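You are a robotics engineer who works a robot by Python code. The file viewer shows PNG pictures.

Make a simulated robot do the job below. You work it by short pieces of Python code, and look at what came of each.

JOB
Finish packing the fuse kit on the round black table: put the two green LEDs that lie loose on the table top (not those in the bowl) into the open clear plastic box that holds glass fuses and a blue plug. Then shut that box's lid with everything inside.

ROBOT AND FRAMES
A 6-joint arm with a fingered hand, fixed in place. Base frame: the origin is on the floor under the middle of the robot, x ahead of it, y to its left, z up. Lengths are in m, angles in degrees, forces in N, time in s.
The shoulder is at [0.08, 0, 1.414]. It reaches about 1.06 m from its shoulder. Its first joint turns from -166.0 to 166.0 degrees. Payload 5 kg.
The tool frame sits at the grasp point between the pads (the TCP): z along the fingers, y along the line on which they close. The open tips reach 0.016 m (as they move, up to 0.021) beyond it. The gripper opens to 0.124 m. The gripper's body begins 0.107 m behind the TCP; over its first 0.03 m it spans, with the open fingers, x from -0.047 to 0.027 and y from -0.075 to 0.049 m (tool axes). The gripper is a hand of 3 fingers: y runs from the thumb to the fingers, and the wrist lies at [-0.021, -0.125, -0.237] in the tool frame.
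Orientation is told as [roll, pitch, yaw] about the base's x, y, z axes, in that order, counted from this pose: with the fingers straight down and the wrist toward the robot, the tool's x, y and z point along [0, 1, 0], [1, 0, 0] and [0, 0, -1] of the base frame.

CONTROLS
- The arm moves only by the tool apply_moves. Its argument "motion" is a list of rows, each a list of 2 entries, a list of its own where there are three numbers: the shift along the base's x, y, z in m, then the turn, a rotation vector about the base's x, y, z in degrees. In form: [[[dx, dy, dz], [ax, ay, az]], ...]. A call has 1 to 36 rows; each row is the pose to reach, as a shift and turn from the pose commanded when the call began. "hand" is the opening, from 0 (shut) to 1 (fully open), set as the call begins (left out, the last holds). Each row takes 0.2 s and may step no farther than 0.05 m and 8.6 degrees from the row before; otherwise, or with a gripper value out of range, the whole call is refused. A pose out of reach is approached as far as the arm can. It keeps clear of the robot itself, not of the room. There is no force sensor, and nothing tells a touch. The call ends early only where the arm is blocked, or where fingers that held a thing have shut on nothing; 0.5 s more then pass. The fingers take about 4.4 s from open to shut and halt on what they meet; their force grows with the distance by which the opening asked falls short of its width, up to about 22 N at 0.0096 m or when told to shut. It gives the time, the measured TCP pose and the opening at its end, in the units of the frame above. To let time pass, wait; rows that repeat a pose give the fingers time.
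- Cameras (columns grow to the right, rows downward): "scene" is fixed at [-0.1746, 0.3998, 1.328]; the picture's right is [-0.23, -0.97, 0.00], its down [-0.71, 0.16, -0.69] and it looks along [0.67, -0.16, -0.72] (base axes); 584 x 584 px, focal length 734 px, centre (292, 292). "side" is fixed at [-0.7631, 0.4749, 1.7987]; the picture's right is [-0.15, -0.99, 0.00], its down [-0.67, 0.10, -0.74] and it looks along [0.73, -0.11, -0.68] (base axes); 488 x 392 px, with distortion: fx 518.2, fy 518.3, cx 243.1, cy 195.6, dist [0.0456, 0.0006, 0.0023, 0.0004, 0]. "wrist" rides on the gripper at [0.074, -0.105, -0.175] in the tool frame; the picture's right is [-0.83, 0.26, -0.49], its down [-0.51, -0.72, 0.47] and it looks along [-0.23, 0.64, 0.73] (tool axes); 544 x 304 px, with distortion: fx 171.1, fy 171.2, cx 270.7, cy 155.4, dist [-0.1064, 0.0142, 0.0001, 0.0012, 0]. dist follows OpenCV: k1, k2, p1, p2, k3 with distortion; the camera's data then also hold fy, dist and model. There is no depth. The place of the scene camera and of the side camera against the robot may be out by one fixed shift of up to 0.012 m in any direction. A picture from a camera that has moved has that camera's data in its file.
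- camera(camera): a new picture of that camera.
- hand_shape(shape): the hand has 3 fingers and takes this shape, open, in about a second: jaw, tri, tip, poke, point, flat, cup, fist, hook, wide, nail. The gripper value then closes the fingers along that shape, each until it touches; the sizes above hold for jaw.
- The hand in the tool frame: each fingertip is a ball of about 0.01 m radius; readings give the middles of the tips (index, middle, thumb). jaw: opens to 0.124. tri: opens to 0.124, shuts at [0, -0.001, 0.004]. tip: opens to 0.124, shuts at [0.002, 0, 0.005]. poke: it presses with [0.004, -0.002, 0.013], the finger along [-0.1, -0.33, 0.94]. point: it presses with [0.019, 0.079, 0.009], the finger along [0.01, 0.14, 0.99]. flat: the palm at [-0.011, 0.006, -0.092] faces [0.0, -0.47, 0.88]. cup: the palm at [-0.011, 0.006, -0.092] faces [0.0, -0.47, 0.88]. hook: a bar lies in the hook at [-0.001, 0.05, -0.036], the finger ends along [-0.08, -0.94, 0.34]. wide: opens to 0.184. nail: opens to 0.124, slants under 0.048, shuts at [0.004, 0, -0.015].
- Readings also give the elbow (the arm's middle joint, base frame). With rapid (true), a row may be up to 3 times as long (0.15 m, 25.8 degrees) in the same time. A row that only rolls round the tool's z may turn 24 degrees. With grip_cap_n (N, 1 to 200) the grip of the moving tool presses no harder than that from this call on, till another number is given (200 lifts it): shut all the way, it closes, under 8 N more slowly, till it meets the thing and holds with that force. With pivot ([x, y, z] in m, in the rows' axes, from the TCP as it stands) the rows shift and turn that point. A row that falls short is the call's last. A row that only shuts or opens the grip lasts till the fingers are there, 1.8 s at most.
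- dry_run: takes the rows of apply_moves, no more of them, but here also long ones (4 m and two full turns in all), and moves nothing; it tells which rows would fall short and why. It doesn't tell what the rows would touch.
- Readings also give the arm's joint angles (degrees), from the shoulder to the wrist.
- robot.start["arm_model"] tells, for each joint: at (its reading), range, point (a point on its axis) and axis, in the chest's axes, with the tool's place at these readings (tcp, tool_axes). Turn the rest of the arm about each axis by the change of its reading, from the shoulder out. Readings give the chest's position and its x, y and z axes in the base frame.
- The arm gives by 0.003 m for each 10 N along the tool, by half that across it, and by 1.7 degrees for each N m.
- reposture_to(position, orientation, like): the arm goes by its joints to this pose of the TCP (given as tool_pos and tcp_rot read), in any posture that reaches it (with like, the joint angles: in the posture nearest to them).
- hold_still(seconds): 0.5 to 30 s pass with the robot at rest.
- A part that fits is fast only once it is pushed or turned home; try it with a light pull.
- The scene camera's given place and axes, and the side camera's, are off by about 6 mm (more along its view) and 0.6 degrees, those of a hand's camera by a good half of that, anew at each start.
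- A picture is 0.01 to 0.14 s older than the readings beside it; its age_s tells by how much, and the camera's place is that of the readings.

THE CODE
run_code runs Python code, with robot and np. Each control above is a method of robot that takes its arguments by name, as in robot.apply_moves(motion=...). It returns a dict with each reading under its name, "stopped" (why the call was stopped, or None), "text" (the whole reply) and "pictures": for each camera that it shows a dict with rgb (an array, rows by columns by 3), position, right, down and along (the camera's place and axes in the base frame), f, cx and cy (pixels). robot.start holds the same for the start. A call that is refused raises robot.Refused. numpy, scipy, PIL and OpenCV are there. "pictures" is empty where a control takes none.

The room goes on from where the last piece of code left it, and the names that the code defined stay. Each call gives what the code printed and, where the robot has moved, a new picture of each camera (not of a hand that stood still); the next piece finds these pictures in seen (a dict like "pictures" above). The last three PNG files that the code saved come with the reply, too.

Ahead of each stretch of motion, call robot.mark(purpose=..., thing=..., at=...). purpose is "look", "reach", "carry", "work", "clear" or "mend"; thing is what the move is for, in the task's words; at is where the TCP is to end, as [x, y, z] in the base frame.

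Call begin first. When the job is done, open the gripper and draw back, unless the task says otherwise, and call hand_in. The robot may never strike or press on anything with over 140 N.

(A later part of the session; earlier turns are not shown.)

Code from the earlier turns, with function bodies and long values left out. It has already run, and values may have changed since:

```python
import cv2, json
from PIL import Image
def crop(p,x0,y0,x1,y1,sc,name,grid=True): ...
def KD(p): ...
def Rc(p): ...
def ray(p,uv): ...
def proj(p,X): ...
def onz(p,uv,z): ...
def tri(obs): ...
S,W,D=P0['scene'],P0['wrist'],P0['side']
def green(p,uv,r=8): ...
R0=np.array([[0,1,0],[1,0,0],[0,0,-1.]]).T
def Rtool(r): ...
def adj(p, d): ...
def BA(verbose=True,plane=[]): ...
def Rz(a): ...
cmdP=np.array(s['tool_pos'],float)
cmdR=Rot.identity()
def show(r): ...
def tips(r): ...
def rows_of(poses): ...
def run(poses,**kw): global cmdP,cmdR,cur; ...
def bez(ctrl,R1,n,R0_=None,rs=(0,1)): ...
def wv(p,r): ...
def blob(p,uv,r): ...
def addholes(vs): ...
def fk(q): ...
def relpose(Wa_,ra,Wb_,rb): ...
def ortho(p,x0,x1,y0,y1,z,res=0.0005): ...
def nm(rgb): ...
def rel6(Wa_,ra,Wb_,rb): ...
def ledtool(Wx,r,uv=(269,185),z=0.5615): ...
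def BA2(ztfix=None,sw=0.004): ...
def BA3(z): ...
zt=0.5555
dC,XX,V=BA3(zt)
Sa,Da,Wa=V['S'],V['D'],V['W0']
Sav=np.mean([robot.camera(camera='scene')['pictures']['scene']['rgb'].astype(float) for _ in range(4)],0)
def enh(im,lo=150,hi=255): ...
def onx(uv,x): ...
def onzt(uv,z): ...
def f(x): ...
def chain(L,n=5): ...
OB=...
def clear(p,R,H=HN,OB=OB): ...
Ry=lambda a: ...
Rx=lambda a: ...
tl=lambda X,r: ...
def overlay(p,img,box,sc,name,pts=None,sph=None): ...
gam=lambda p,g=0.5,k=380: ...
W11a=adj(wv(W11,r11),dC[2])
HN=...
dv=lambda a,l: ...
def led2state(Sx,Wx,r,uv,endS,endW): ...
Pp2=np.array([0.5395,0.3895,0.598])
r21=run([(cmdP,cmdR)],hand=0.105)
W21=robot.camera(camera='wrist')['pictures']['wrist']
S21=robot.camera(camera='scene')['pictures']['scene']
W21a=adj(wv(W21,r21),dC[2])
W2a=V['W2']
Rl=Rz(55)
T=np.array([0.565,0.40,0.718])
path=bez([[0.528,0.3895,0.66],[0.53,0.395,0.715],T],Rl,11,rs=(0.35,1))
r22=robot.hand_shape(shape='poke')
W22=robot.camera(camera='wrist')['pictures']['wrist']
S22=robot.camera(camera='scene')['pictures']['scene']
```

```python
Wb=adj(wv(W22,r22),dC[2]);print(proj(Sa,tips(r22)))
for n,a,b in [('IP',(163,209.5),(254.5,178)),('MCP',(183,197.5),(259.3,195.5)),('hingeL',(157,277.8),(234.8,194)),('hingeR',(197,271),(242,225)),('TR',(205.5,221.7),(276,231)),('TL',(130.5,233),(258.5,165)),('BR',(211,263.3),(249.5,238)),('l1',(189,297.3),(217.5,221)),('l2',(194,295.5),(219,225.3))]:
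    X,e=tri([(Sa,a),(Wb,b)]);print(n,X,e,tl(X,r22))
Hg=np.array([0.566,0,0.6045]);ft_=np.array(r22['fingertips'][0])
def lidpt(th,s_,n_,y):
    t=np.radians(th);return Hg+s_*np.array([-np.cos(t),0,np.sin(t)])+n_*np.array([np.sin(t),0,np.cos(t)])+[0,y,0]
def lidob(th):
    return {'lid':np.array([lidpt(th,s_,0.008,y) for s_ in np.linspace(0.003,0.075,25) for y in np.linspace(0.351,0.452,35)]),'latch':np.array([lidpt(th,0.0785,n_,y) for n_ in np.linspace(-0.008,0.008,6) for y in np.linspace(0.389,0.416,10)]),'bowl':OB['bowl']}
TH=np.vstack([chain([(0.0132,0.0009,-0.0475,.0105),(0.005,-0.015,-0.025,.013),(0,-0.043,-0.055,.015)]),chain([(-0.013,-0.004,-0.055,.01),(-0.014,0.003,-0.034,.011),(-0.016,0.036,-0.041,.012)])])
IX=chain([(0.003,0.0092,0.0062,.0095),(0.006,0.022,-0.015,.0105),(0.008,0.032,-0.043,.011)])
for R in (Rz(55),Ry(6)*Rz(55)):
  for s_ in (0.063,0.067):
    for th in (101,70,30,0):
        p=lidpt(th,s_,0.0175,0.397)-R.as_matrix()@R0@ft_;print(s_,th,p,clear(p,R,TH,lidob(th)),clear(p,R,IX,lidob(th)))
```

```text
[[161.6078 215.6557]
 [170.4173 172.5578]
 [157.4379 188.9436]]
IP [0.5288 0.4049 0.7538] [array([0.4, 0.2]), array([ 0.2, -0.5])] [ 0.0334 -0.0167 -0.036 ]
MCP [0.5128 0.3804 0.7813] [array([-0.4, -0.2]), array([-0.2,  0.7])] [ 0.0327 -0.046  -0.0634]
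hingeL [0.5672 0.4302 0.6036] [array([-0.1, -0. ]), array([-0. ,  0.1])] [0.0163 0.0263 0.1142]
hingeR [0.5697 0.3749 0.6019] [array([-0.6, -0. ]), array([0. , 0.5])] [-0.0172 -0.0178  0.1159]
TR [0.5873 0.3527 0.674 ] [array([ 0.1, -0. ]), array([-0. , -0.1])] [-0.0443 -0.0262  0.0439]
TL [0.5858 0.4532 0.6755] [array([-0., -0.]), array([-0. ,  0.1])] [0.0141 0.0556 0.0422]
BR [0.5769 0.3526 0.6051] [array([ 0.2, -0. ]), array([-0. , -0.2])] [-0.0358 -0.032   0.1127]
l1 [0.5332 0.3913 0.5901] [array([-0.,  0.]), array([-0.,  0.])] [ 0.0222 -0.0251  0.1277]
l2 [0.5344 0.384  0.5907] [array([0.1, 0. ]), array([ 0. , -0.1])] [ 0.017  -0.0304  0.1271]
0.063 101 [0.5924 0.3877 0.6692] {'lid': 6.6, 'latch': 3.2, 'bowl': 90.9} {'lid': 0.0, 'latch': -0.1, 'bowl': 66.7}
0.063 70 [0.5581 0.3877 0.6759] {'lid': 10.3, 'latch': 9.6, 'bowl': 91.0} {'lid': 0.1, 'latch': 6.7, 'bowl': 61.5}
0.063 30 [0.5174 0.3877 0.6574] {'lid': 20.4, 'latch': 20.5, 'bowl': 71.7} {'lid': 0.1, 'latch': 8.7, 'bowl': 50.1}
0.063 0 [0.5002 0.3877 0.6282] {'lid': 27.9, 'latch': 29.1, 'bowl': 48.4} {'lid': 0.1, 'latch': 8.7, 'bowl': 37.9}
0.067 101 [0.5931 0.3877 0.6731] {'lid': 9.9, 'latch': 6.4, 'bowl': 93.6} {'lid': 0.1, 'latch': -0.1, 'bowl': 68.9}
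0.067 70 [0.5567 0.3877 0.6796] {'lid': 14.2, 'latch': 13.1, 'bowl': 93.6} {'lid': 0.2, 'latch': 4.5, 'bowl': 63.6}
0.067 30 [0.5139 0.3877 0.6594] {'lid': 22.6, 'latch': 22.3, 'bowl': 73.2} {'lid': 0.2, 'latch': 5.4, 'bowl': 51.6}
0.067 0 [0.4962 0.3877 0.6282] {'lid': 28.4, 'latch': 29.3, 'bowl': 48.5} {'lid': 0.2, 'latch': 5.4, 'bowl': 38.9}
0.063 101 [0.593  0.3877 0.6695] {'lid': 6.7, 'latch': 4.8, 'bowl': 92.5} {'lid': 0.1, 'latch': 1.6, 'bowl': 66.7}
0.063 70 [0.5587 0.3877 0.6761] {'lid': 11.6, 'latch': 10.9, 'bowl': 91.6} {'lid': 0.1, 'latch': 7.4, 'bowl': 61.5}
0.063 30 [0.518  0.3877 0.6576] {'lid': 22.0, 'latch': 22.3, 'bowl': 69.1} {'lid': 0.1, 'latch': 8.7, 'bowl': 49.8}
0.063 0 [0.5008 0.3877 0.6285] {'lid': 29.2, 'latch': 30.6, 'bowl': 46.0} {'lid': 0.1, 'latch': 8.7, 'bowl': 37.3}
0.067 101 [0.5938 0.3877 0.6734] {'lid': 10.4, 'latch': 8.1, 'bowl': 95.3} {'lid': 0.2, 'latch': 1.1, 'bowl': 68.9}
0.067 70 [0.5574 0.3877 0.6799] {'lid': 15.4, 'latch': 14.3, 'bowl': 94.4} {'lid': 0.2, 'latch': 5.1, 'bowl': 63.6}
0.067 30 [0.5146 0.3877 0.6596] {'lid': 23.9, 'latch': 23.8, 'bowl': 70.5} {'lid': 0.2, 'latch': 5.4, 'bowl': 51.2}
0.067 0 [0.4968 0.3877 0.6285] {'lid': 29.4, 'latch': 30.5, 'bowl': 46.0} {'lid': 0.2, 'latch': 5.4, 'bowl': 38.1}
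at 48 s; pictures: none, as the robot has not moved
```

```python
TH=np.vstack([chain([(0.0132,0.0009,-0.0475,.0105),(0.023,-0.02,-0.032,.014),(0.02,-0.048,-0.06,.016)]),chain([(-0.013,-0.004,-0.055,.01),(-0.014,0.003,-0.034,.011),(-0.016,0.036,-0.041,.012)])])
Rl2=Ry(4)*Rz(55);off=Rl2.as_matrix()@R0@ft_
tp=lambda th,s_=0.065,n_=0.0175: lidpt(th,s_,n_,0.401)-off
pa=bez([[0.615,0.392,0.718],tp(114)+[0.003,0,0.008],tp(108)],Rl2,9)
print([min(min(clear(p,R,IX,lidob(101.5)).values()),min(clear(p,R,TH,lidob(101.5)).values())) for p,R in pa])
ths=[105,102,98,94,89,84,79,75,72]
pb=[(tp(t),Rl2) for t in ths]
print([min(clear(tp(t),Rl2,TH,lidob(min(t,101.5))).values()) for t in ths])
d=robot.dry_run(motion=rows_of(pa+pb));assert d['text'].startswith('every'),d['text']
robot.mark(purpose='reach',thing="the box's lid",at=tp(108).tolist())
run(pa)
robot.mark(purpose='work',thing="the box's lid",at=tp(0).tolist())
r23=run(pb)
W23=robot.camera(camera='wrist')['pictures']['wrist'];S23=robot.camera(camera='scene')['pictures']['scene']
crop(W23,180,100,370,270,5,'a.png');crop(S23,100,160,260,360,5,'b.png')
```

```text
[19.4, 18.8, 18.3, 14.5, 10.8, 9.6, 10.4, 6.0, 4.4]
[6.6, 9.1, 10.5, 11.9, 13.8, 15.9, 18.0, 19.4, 20.3]
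stopped None t 50.0 pos [0.6001, 0.3913, 0.6682] rot [3.7, 2.2, 55.1] w 0.0
 tips [[0.0041, 0.001, 0.0045], [-0.013, -0.0041, -0.0558], [0.0094, -0.0034, -0.0495]] 
 world [[0.597, 0.3945, 0.6639], [0.6126, 0.3802, 0.7232], [0.5942, 0.3936, 0.7183]] 
 q [-29.7, 26.2, 0.0, 46.0, 24.7, -43.8, -37.7]  cmd [0.6003 0.3917 0.6673]
stopped None t 52.2 pos [0.5594, 0.3909, 0.6779] rot [3.6, 2.3, 55.0] w 0.0
 tips [[0.0041, 0.001, 0.0045], [-0.013, -0.0041, -0.0558], [0.0094, -0.0034, -0.0495]] 
 world [[0.5563, 0.3941, 0.6736], [0.5718, 0.3799, 0.7329], [0.5535, 0.3934, 0.728]] 
 q [-31.9, 18.6, 0.0, 59.6, 21.1, -48.6, -31.8]  cmd [0.5602 0.3917 0.6781]
at 52 s; pictures: scene, wrist, side, a.png, b.png
```

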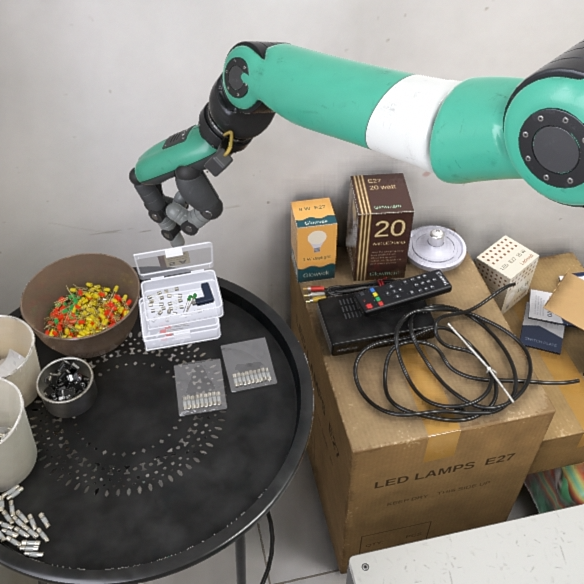

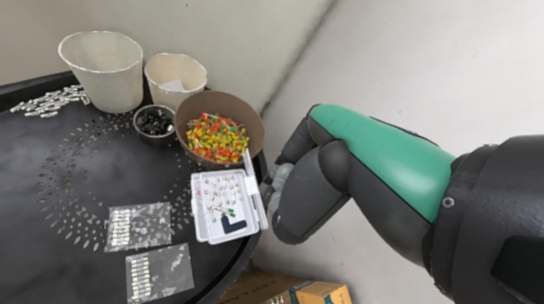

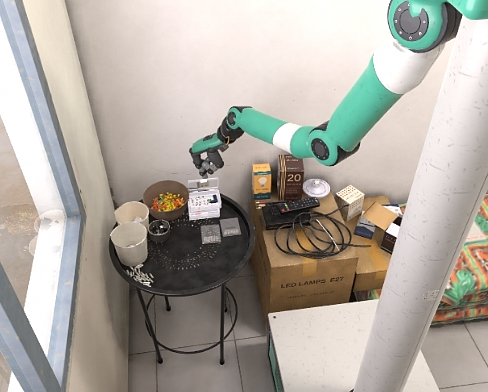

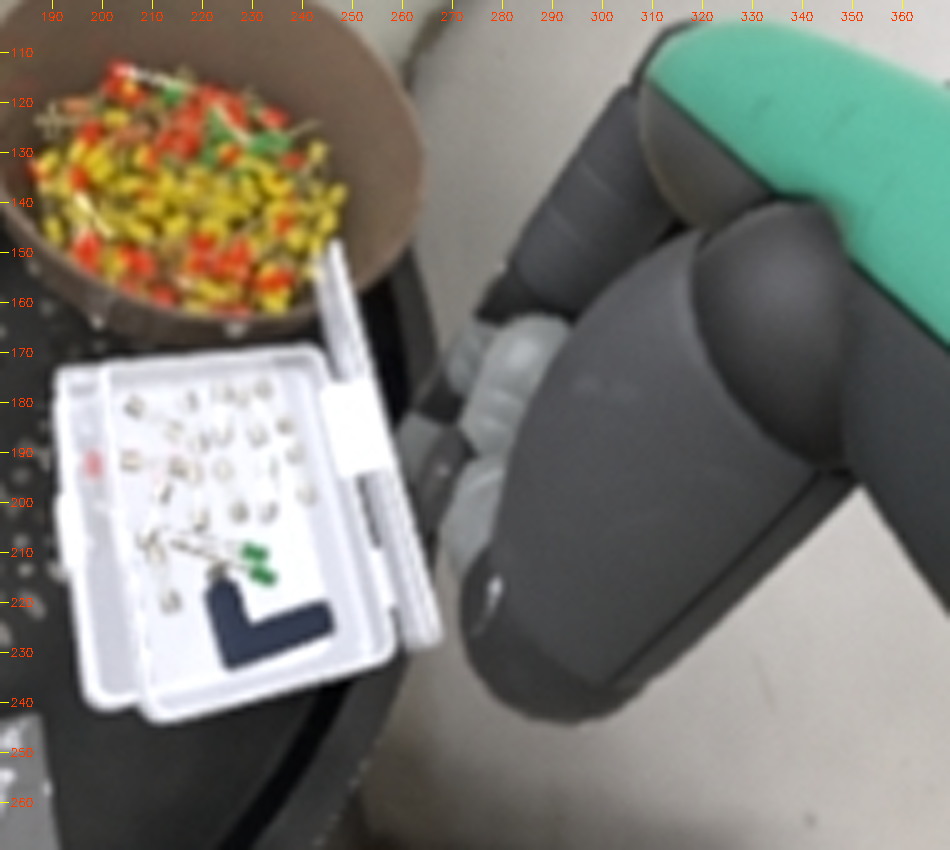

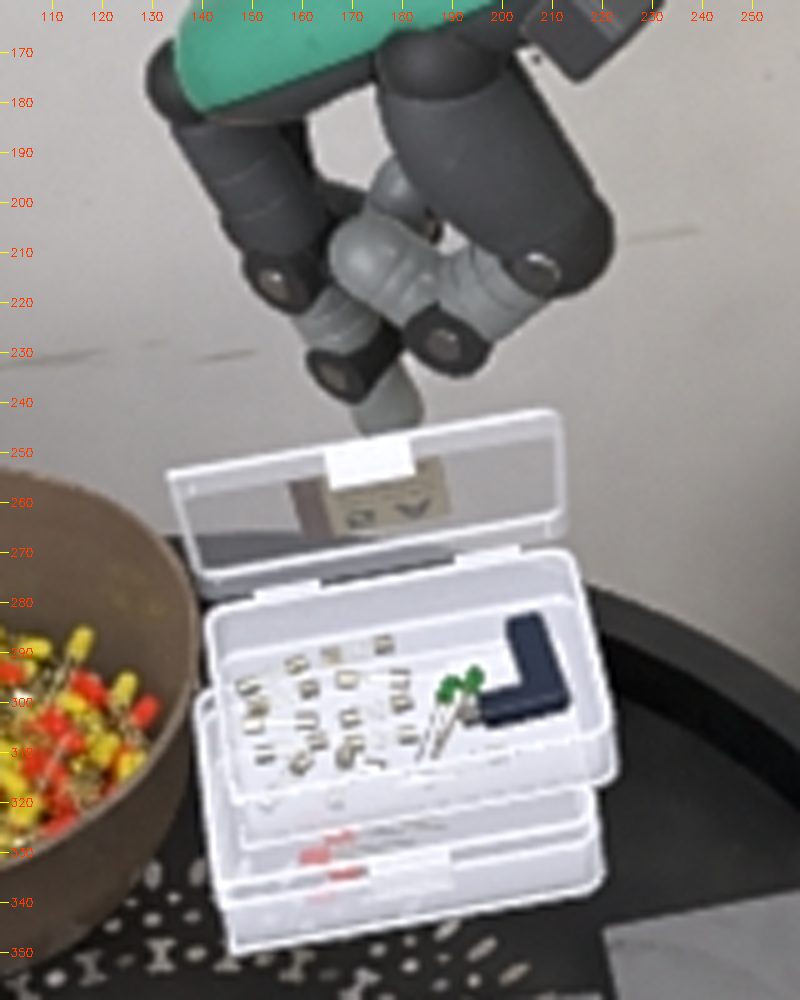

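```python
Wb=adj(wv(W23,r23),dC[2]);X,e=tri([(Sa,(133.3,254.3)),(Wb,(246.8,148.5))]);print(X,e,np.linalg.norm((X-Hg)[[0,2]]))
ft_=np.array(r23['fingertips'][0]);off=Rl2.as_matrix()@R0@ft_
tp=lambda th,y=0.401,s_=0.064,n_=0.0175: lidpt(th,s_,n_,y)-off
print(cmdP,tp(68,0.395))
ths=[66,62,57,51,45,39,33,27,21,16,12,9,7]
pb=[(tp(t,0.395+0.006*min(1,(68-t)/50)),Rl2) for t in ths]
robot.mark(purpose='work',thing="the box's lid",at=tp(0).tolist())
r24=run(pb)
W24=robot.camera(camera='wrist')['pictures']['wrist'];S24=robot.camera(camera='scene')['pictures']['scene']
crop(W24,190,110,340,260,6,'a.png');crop(S24,120,240,240,360,8,'b.png')
```

```text
[0.5448 0.4525 0.6744] [array([0.1, 0.1]), array([ 0.1, -0.2])] 0.07303884047304905
[0.5602 0.3917 0.6781] [0.5613 0.3918 0.6747]
stopped None t 55.2 pos [0.507, 0.3981, 0.6343] rot [3.6, 2.3, 55.0] w 0.0
 tips [[0.0041, 0.001, 0.0045], [-0.013, -0.0041, -0.0558], [0.0094, -0.0034, -0.0495]] 
 world [[0.5039, 0.4013, 0.63], [0.5194, 0.3871, 0.6893], [0.5011, 0.4006, 0.6844]] 
 q [-35.9, 14.4, 0.0, 58.4, 20.4, -42.2, -29.4]  cmd [0.5077 0.3978 0.634 ]
at 55 s; pictures: scene, wrist, side, a.png, b.png
```

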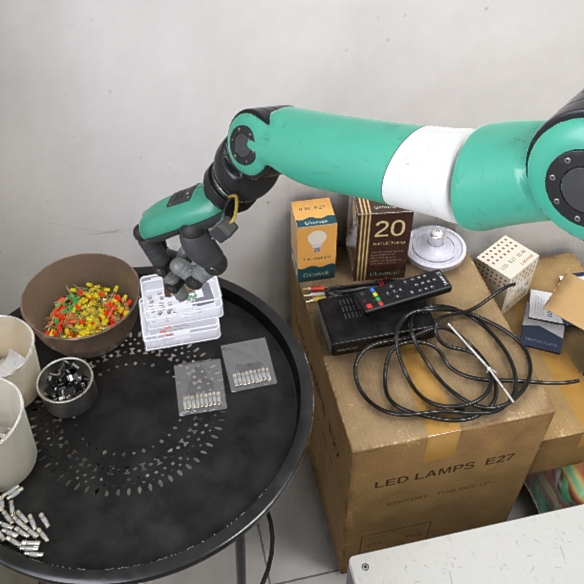

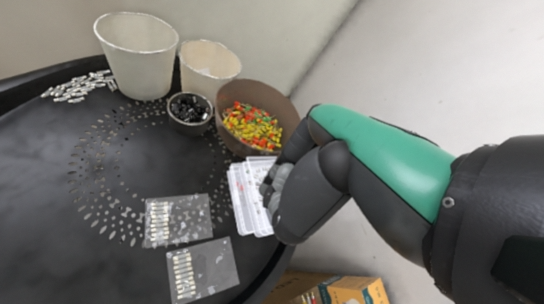

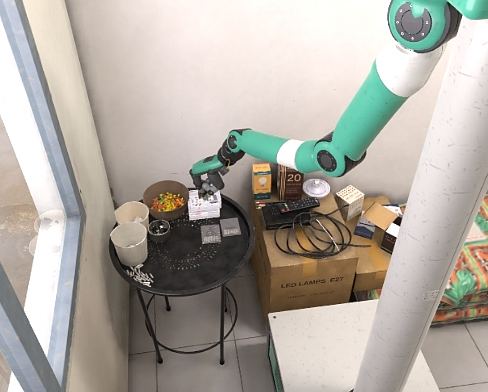

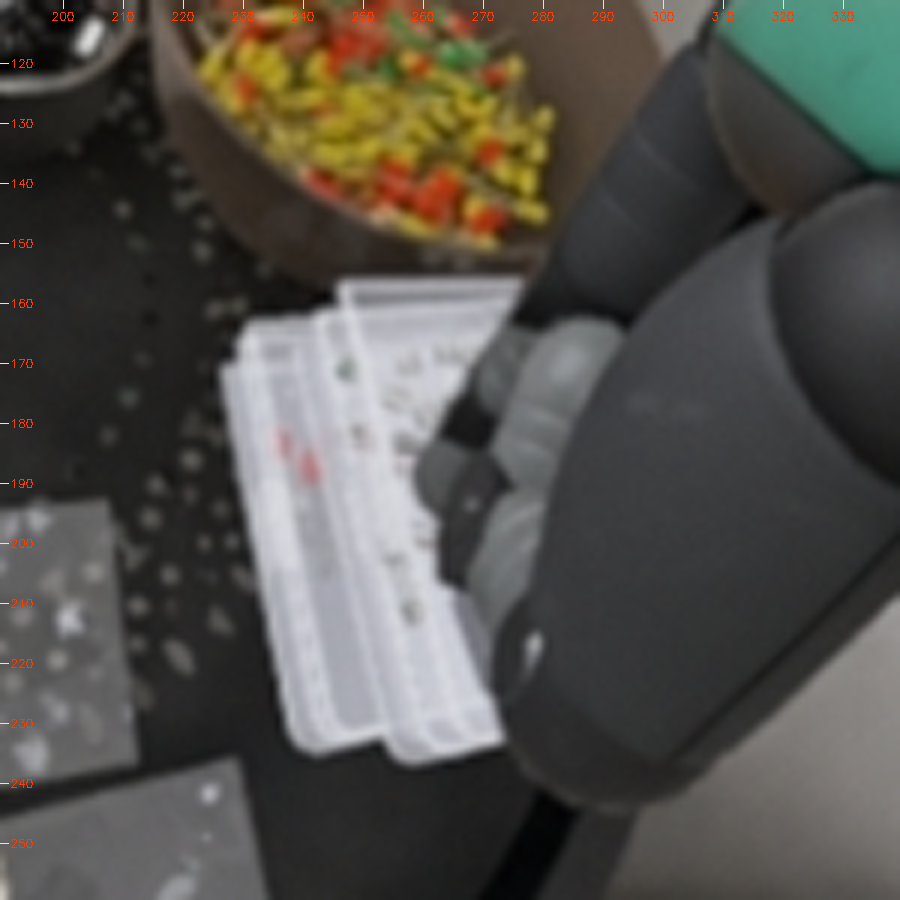

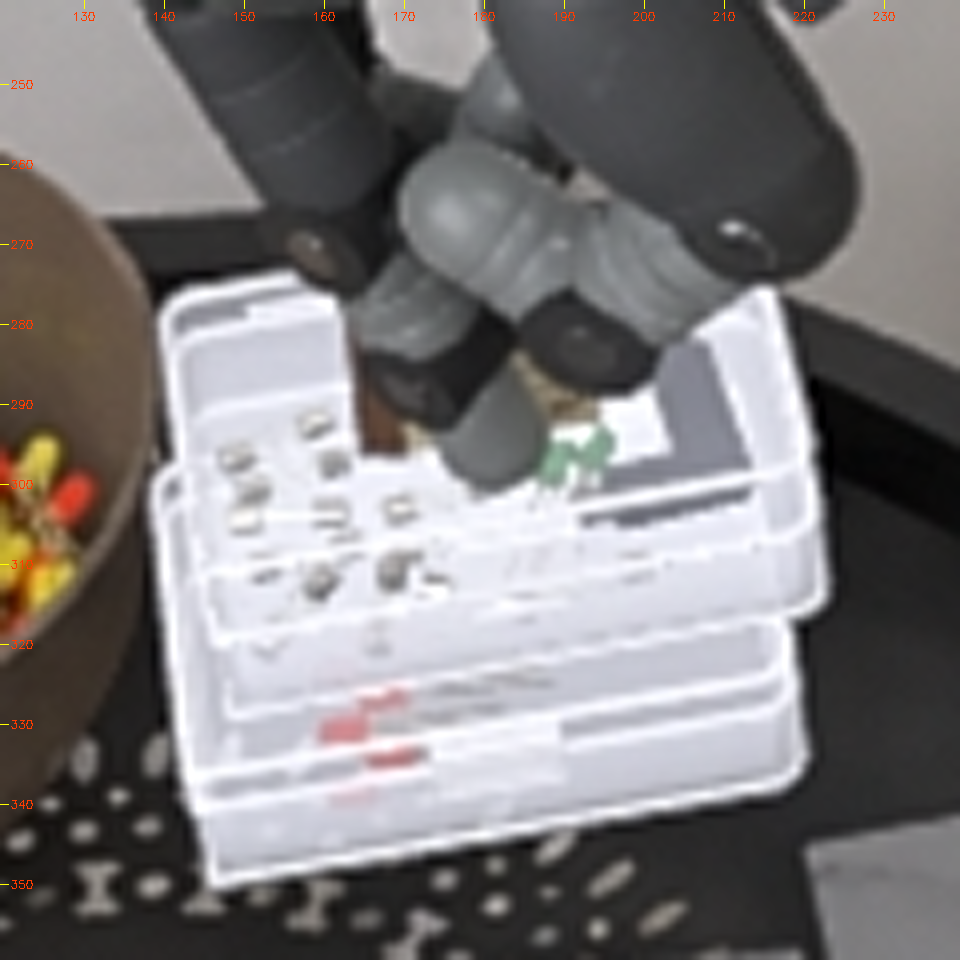

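```python
Wb=adj(wv(W24,r24),dC[2]);print(tri([(Sa,(143.5,312)),(Wb,(246.3,156.3))]))
T=cmdP+[-0.001,0,-0.012]
robot.mark(purpose='work',thing="the box's lid",at=T.tolist())
r25=run(bez([T],Rl2,6))
W25=robot.camera(camera='wrist')['pictures']['wrist'];S25=robot.camera(camera='scene')['pictures']['scene']
crop(enh(W25['rgb'],100),210,135,310,250,8,'a.png');crop(enh(S25['rgb'],140),120,240,240,360,8,'b.png')
```

```text
(array([0.4933, 0.4529, 0.6199]), [array([-0.4, -0.4]), array([-0.3,  0.4])])
stopped None t 56.8 pos [0.5093, 0.4005, 0.6281] rot [3.7, 1.9, 54.9] w 0.0
 tips [[0.0045, -0.001, 0.0026], [-0.013, -0.0041, -0.0558], [0.0083, -0.0053, -0.0496]] 
 world [[0.5049, 0.4023, 0.6258], [0.5215, 0.3891, 0.6831], [0.5031, 0.4004, 0.6783]] 
 q [-35.9, 15.4, 0.0, 55.6, 21.5, -40.3, -30.6]  cmd [0.5067 0.3978 0.622 ]
at 57 s; pictures: scene, wrist, side, a.png, b.png
```

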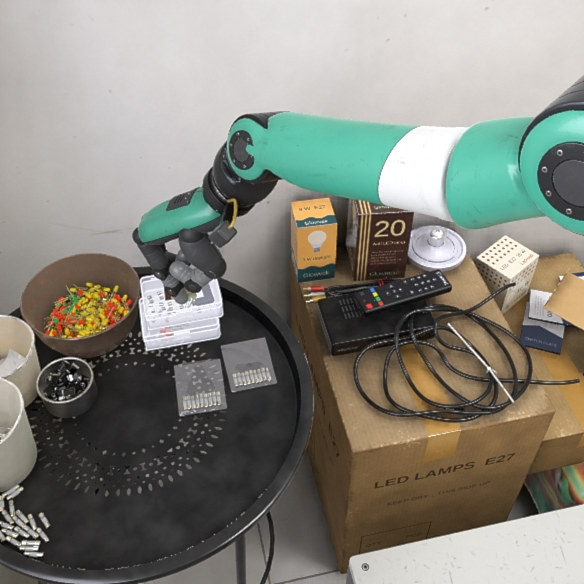

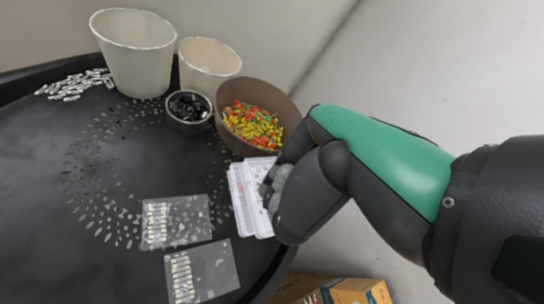

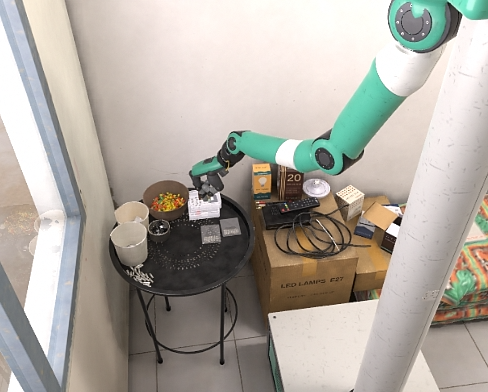

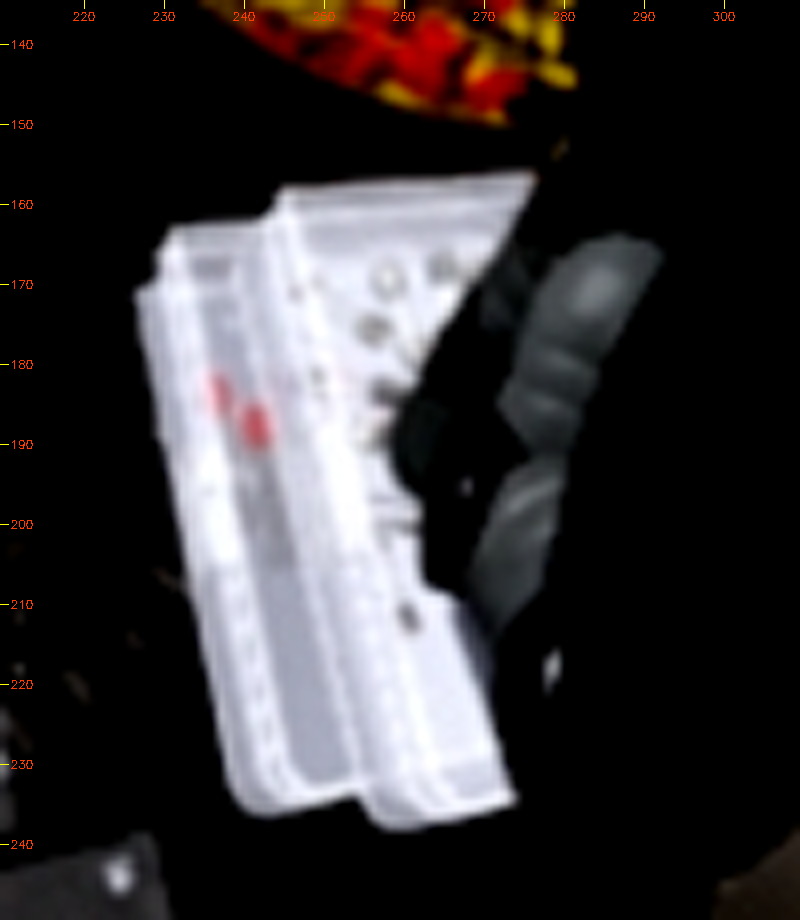

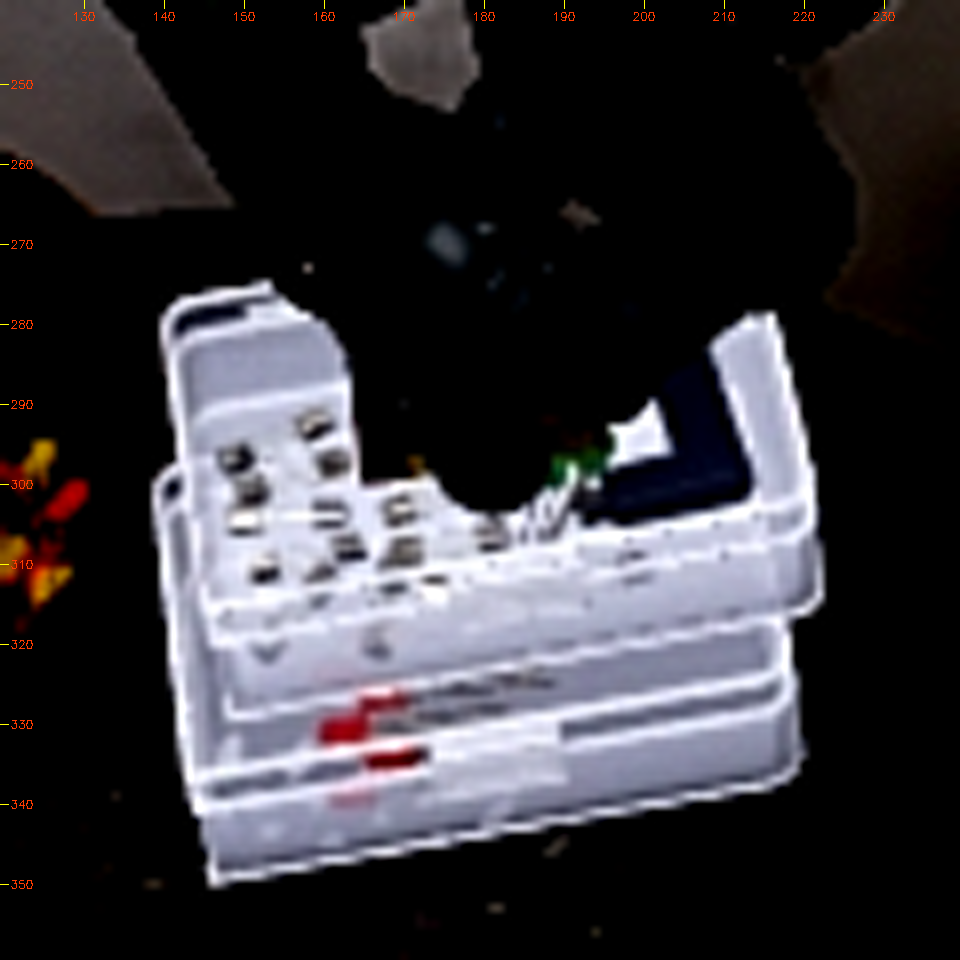

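```python
import matplotlib; matplotlib.use('Agg')
```

```text
Traceback (most recent call last):
  File "code48", line 2, in <module>
    import matplotlib; matplotlib.use('Agg')
    ^^^^^^^^^^^^^^^^^
ModuleNotFoundError: No module named 'matplotlib'
at 57 s; pictures: none, as the robot has not moved
```

```python
from scipy.ndimage import map_coordinates
from scipy.signal import find_peaks
def avg(c,n=6): return np.mean([robot.camera(camera=c)['pictures'][c]['rgb'].astype(float) for _ in range(n)],0)
def zprof(img,p,line,z0=0.57,z1=0.625):
    zs=np.arange(z0,z1,0.0002);g=img[...,0]
    pr=np.array([map_coordinates(g,proj(p,np.c_[line,np.full(len(line),z)])[:,::-1].T,order=3).mean() for z in zs])
    k,_=find_peaks(pr,prominence=3);return [(round(float(zs[i]),4),int(pr[i])) for i in k]
def edges(img):
    for n,l,a,b in [('frontL',np.linspace((0.4935,0.447),(0.4935,0.42),25),0.578,0.625),('frontR',np.linspace((0.4935,0.385),(0.4935,0.36),25),0.578,0.625),('frontM',np.linspace((0.4935,0.41),(0.4935,0.393),25),0.578,0.625),('back',np.linspace((0.565,0.448),(0.565,0.440),10),0.595,0.625),('lowL',np.linspace((0.4825,0.454),(0.4825,0.443),20),0.55,0.59),('lowR',np.linspace((0.482,0.39),(0.482,0.368),20),0.55,0.59)]:
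        print(n,zprof(img,Sa,l,a,b))
A25=avg('scene');edges(A25);print('open:');edges(Sav)
crop(enh(A25,150),130,268,230,355,10,'a.png')
Wb=adj(wv(W25,r25),dC[2]);print(tri([(Sa,(144.5,315.7)),(Wb,(244.7,158.3))]),proj(Sa,tips(r25)),proj(Sa,tips(r24)))
```

```text
frontL [(0.5842, 238), (0.603, 244), (0.6116, 248)]
frontR [(0.5852, 234), (0.5982, 224), (0.6042, 243), (0.6124, 252)]
frontM [(0.585, 232), (0.5968, 230), (0.607, 245), (0.6116, 252), (0.621, 226)]
back [(0.6028, 241), (0.6112, 246)]
lowL [(0.5562, 226), (0.5748, 245), (0.5834, 249)]
lowR [(0.5566, 222), (0.5752, 244), (0.5838, 247)]
open:
frontL [(0.5848, 238), (0.6038, 247), (0.6142, 223), (0.6206, 236)]
frontR [(0.5858, 234), (0.5986, 224), (0.6048, 247), (0.6122, 242), (0.6218, 84)]
frontM [(0.5854, 234), (0.5992, 240), (0.604, 247), (0.6118, 235), (0.6186, 236), (0.6224, 240)]
back [(0.603, 252), (0.6142, 247)]
lowL [(0.556, 237), (0.5748, 245), (0.5834, 249)]
lowR [(0.5568, 234), (0.5754, 243), (0.584, 248)]
(array([0.4931, 0.4528, 0.613 ]), [array([-0.5, -0.5]), array([-0.4,  0.6])]) [[180.361  295.6908]
 [183.8534 254.0612]
 [177.0844 268.1568]] [[180.8409 293.9139]
 [185.0754 251.3965]
 [176.5844 265.8135]]
at 57 s; pictures: a.png
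```

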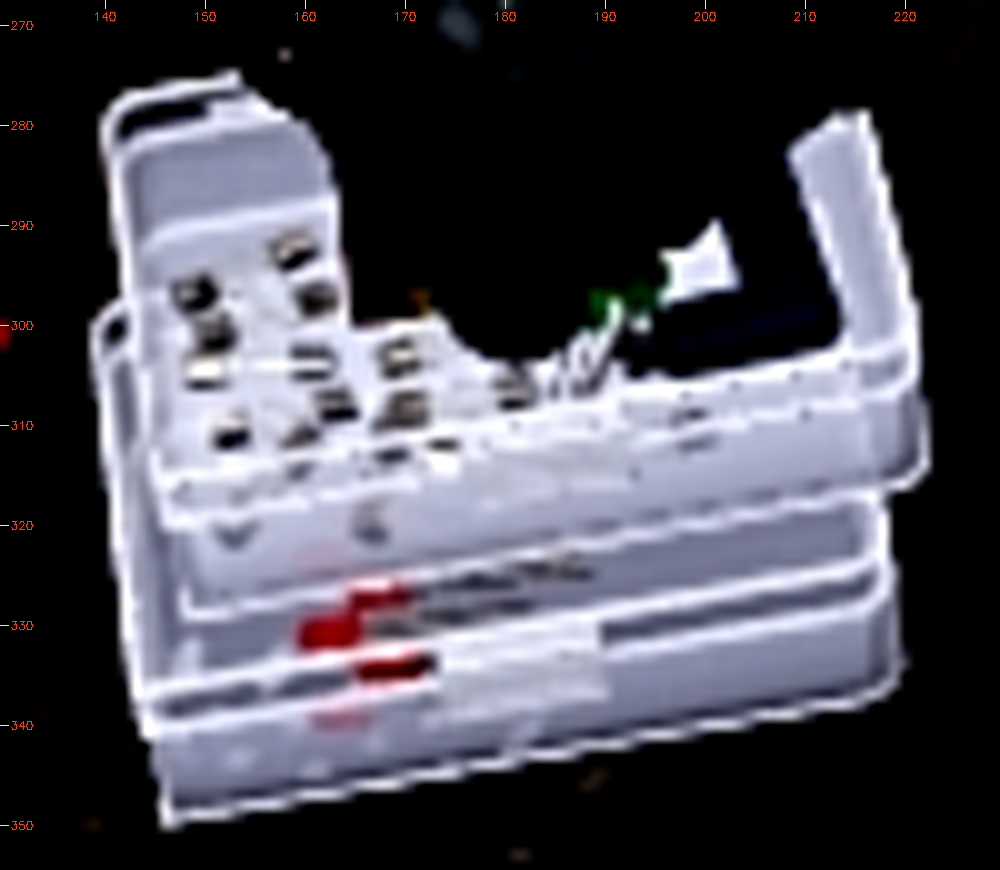

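```python
T=np.array([0.50,0.35,0.74])
robot.mark(purpose='clear',thing="the box's lid",at=T.tolist())
r26=run(bez([cmdP+[0.001,0.001,0.07],T],Rl2,11))
A26=avg('scene');edges(A26);W26=avg('wrist',3)
crop(enh(A26,110),125,260,235,358,9,'a.png');crop(W26.astype(np.uint8),190,110,310,230,8,'b.png')
```

```text
stopped None t 59.6 pos [0.5015, 0.3494, 0.7396] rot [3.3, 2.3, 55.0] w 0.0
 tips [[0.0035, 0.0011, 0.0038], [-0.013, -0.0041, -0.0558], [0.0092, -0.0033, -0.0501]] 
 world [[0.499, 0.3523, 0.736], [0.5137, 0.3386, 0.7947], [0.4956, 0.352, 0.7902]] 
 q [-31.6, 5.6, 0.0, 87.0, 17.6, -62.3, -26.2]  cmd [0.5  0.35 0.74]
frontL [(0.585, 240), (0.6038, 245), (0.6126, 249), (0.6206, 235)]
frontR [(0.586, 232), (0.5988, 224), (0.605, 244), (0.6132, 252), (0.622, 147)]
frontM [(0.5856, 234), (0.5976, 231), (0.608, 248), (0.6124, 250)]
back [(0.6032, 242), (0.6116, 244)]
lowL [(0.5562, 237), (0.5748, 244), (0.5836, 247)]
lowR [(0.5568, 235), (0.5754, 243), (0.584, 248)]
at 60 s; pictures: scene, wrist, side, a.png, b.png
```

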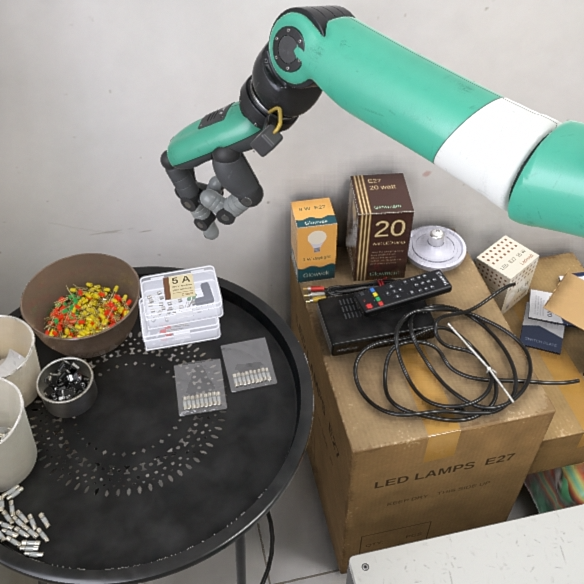

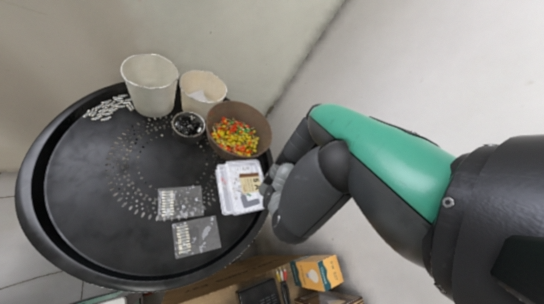

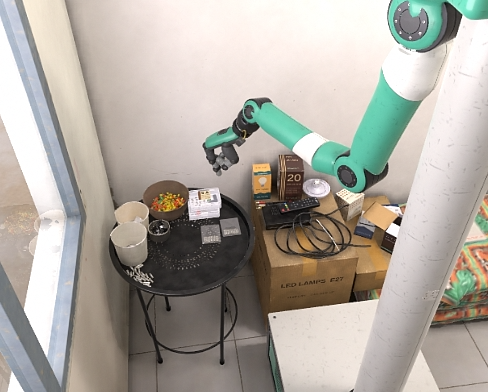

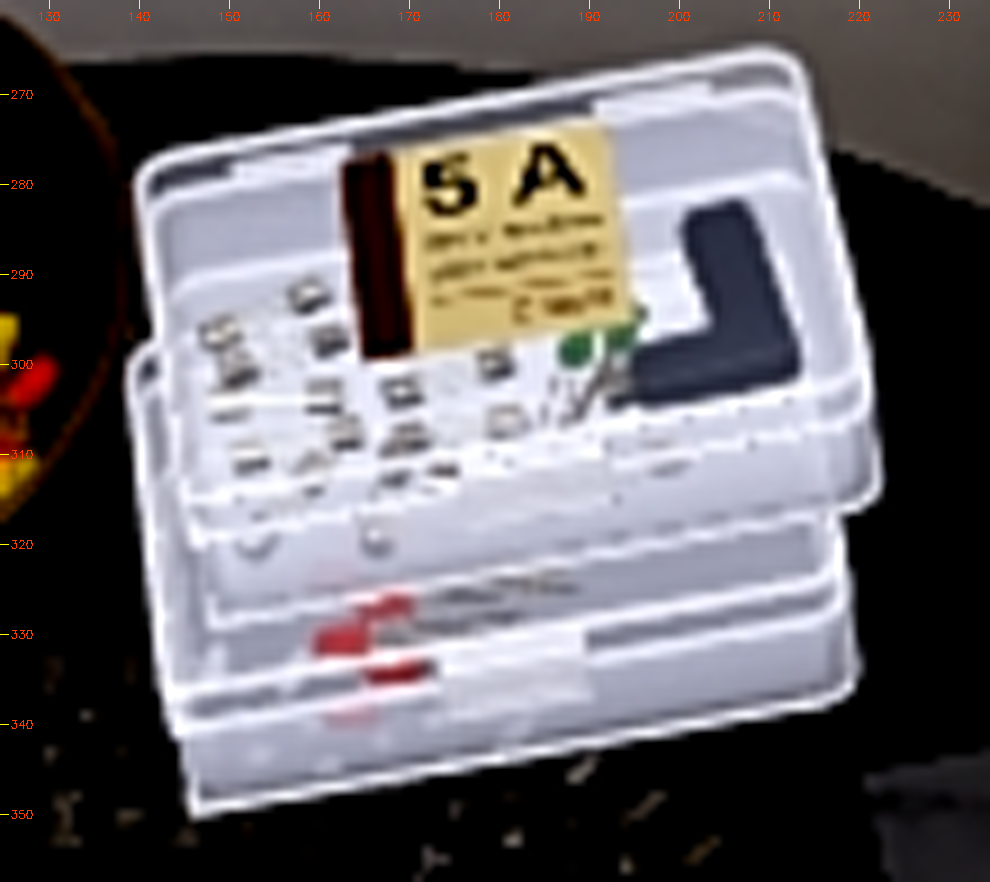

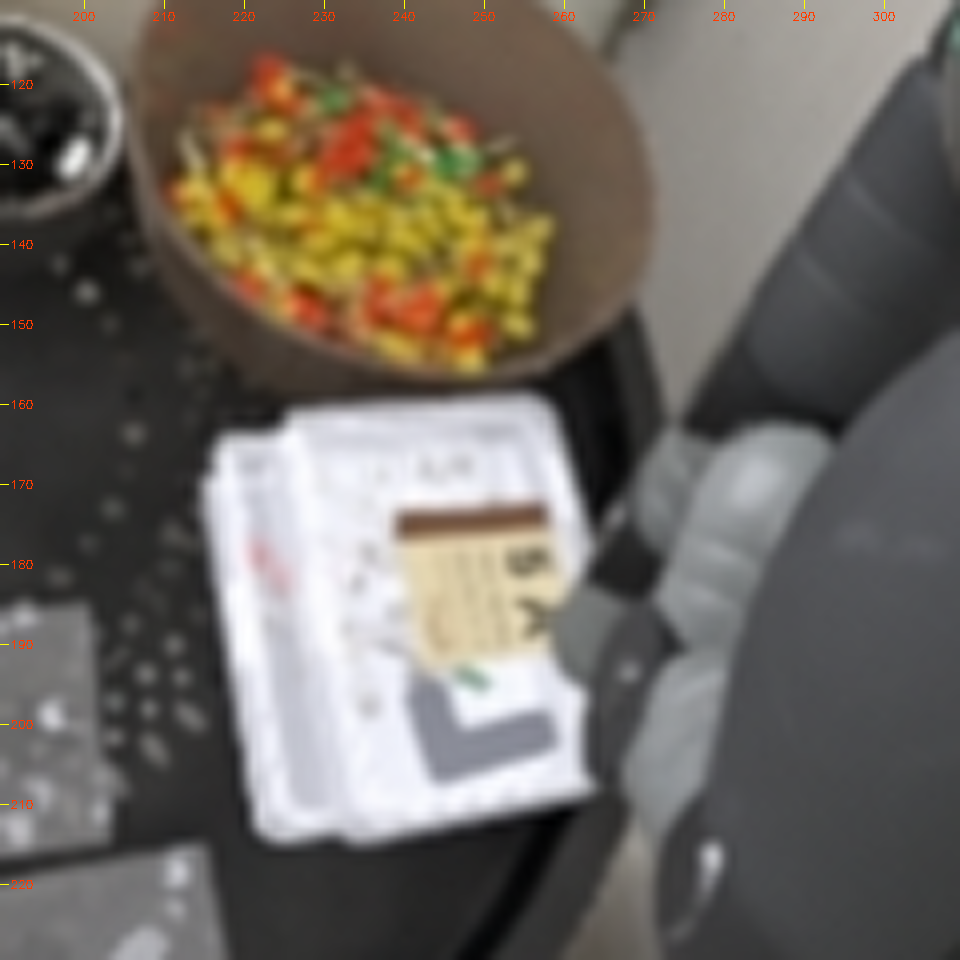

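```python
robot.mark(purpose='clear',thing="the box's lid",at=cmdP.tolist())
r27=robot.hand_shape(shape='jaw');show(r27)
A27=avg('scene',4);edges(A27)
Image.fromarray(cv2.resize(np.hstack([S['rgb'][200:,:330],A27.astype(np.uint8)[200:,:330]]),None,fx=2,fy=2,interpolation=cv2.INTER_CUBIC)).save('a.png')
```

```text
stopped None t 60.5 pos [0.5015, 0.3494, 0.7395] rot [3.3, 2.3, 55.0] w 0.1147
 tips [[0.0082, 0.0693, 0.0051], [-0.0152, 0.0622, 0.0058], [-0.0002, -0.0694, 0.0032]] 
 world [[0.5342, 0.4108, 0.7321], [0.5492, 0.3916, 0.7303], [0.4617, 0.2925, 0.7391]] 
 q [-31.6, 5.6, 0.0, 87.0, 17.5, -62.3, -26.2]  cmd [0.5  0.35 0.74]
frontL [(0.585, 240), (0.6038, 246), (0.6126, 249), (0.6206, 235)]
frontR [(0.586, 232), (0.5988, 224), (0.605, 244), (0.6132, 252), (0.622, 146)]
frontM [(0.5856, 235), (0.5976, 231), (0.608, 248), (0.6124, 250)]
back [(0.6032, 242), (0.6116, 244)]
lowL [(0.5562, 237), (0.5748, 244), (0.5836, 247)]
lowR [(0.5568, 235), (0.5754, 243), (0.584, 248)]
at 61 s; pictures: scene, wrist, side, a.png
```

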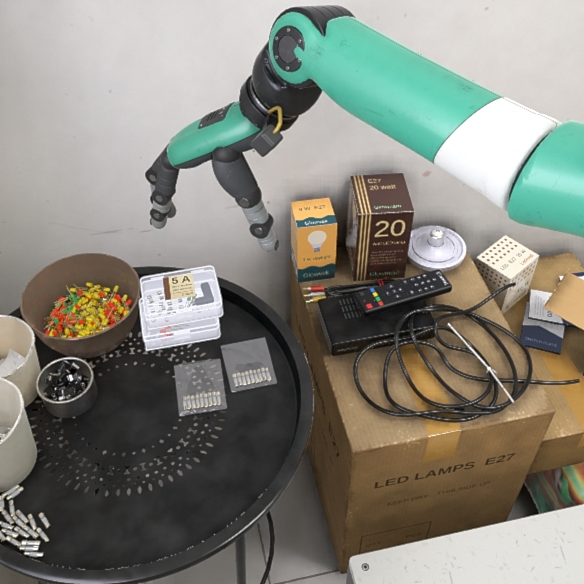

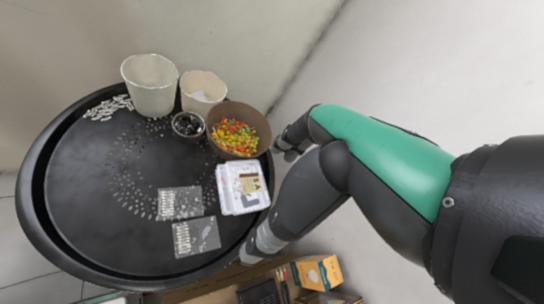

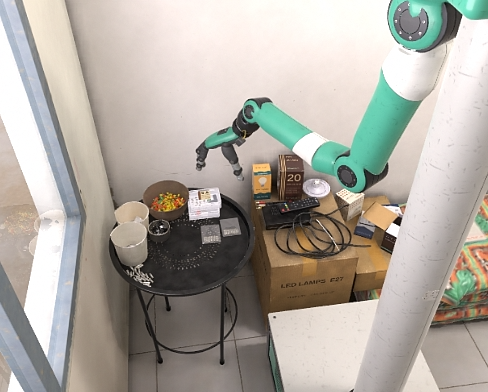

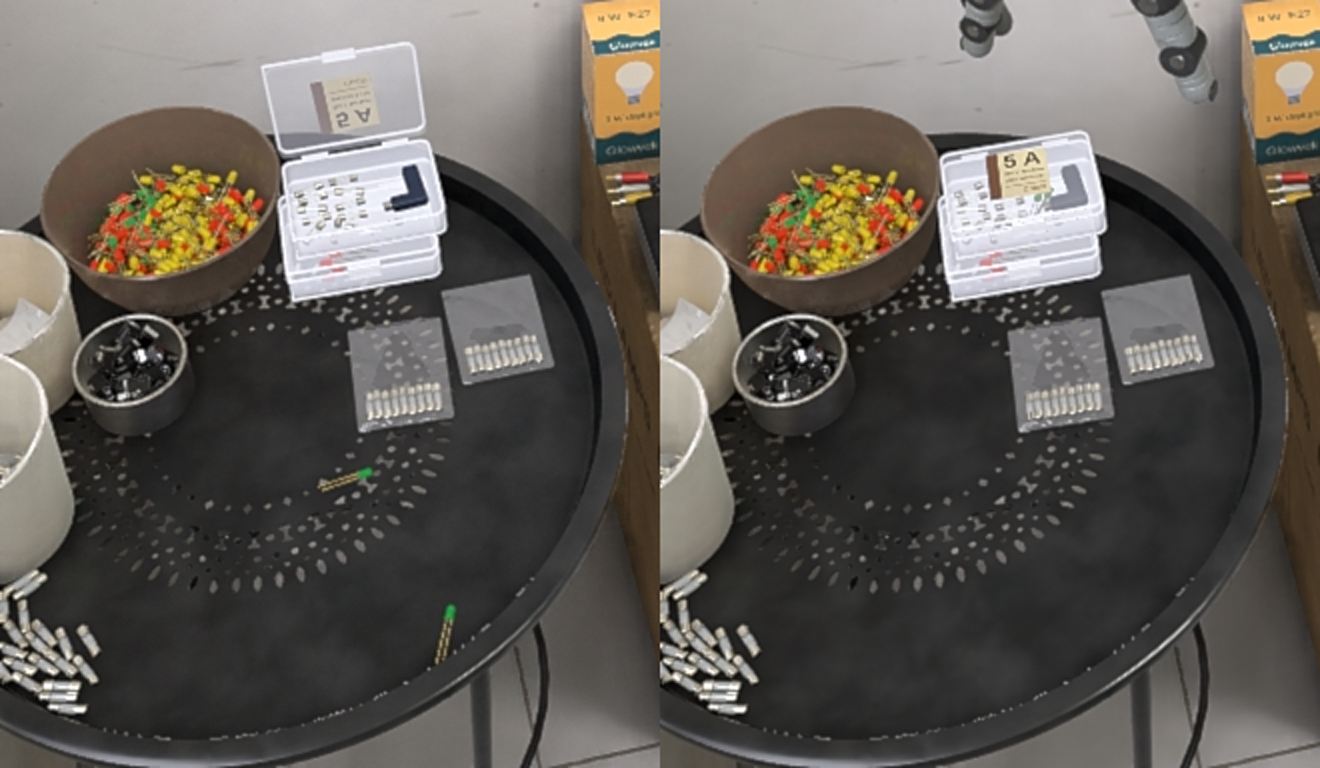

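Request:
hand_in()

```text
Handed in.
```

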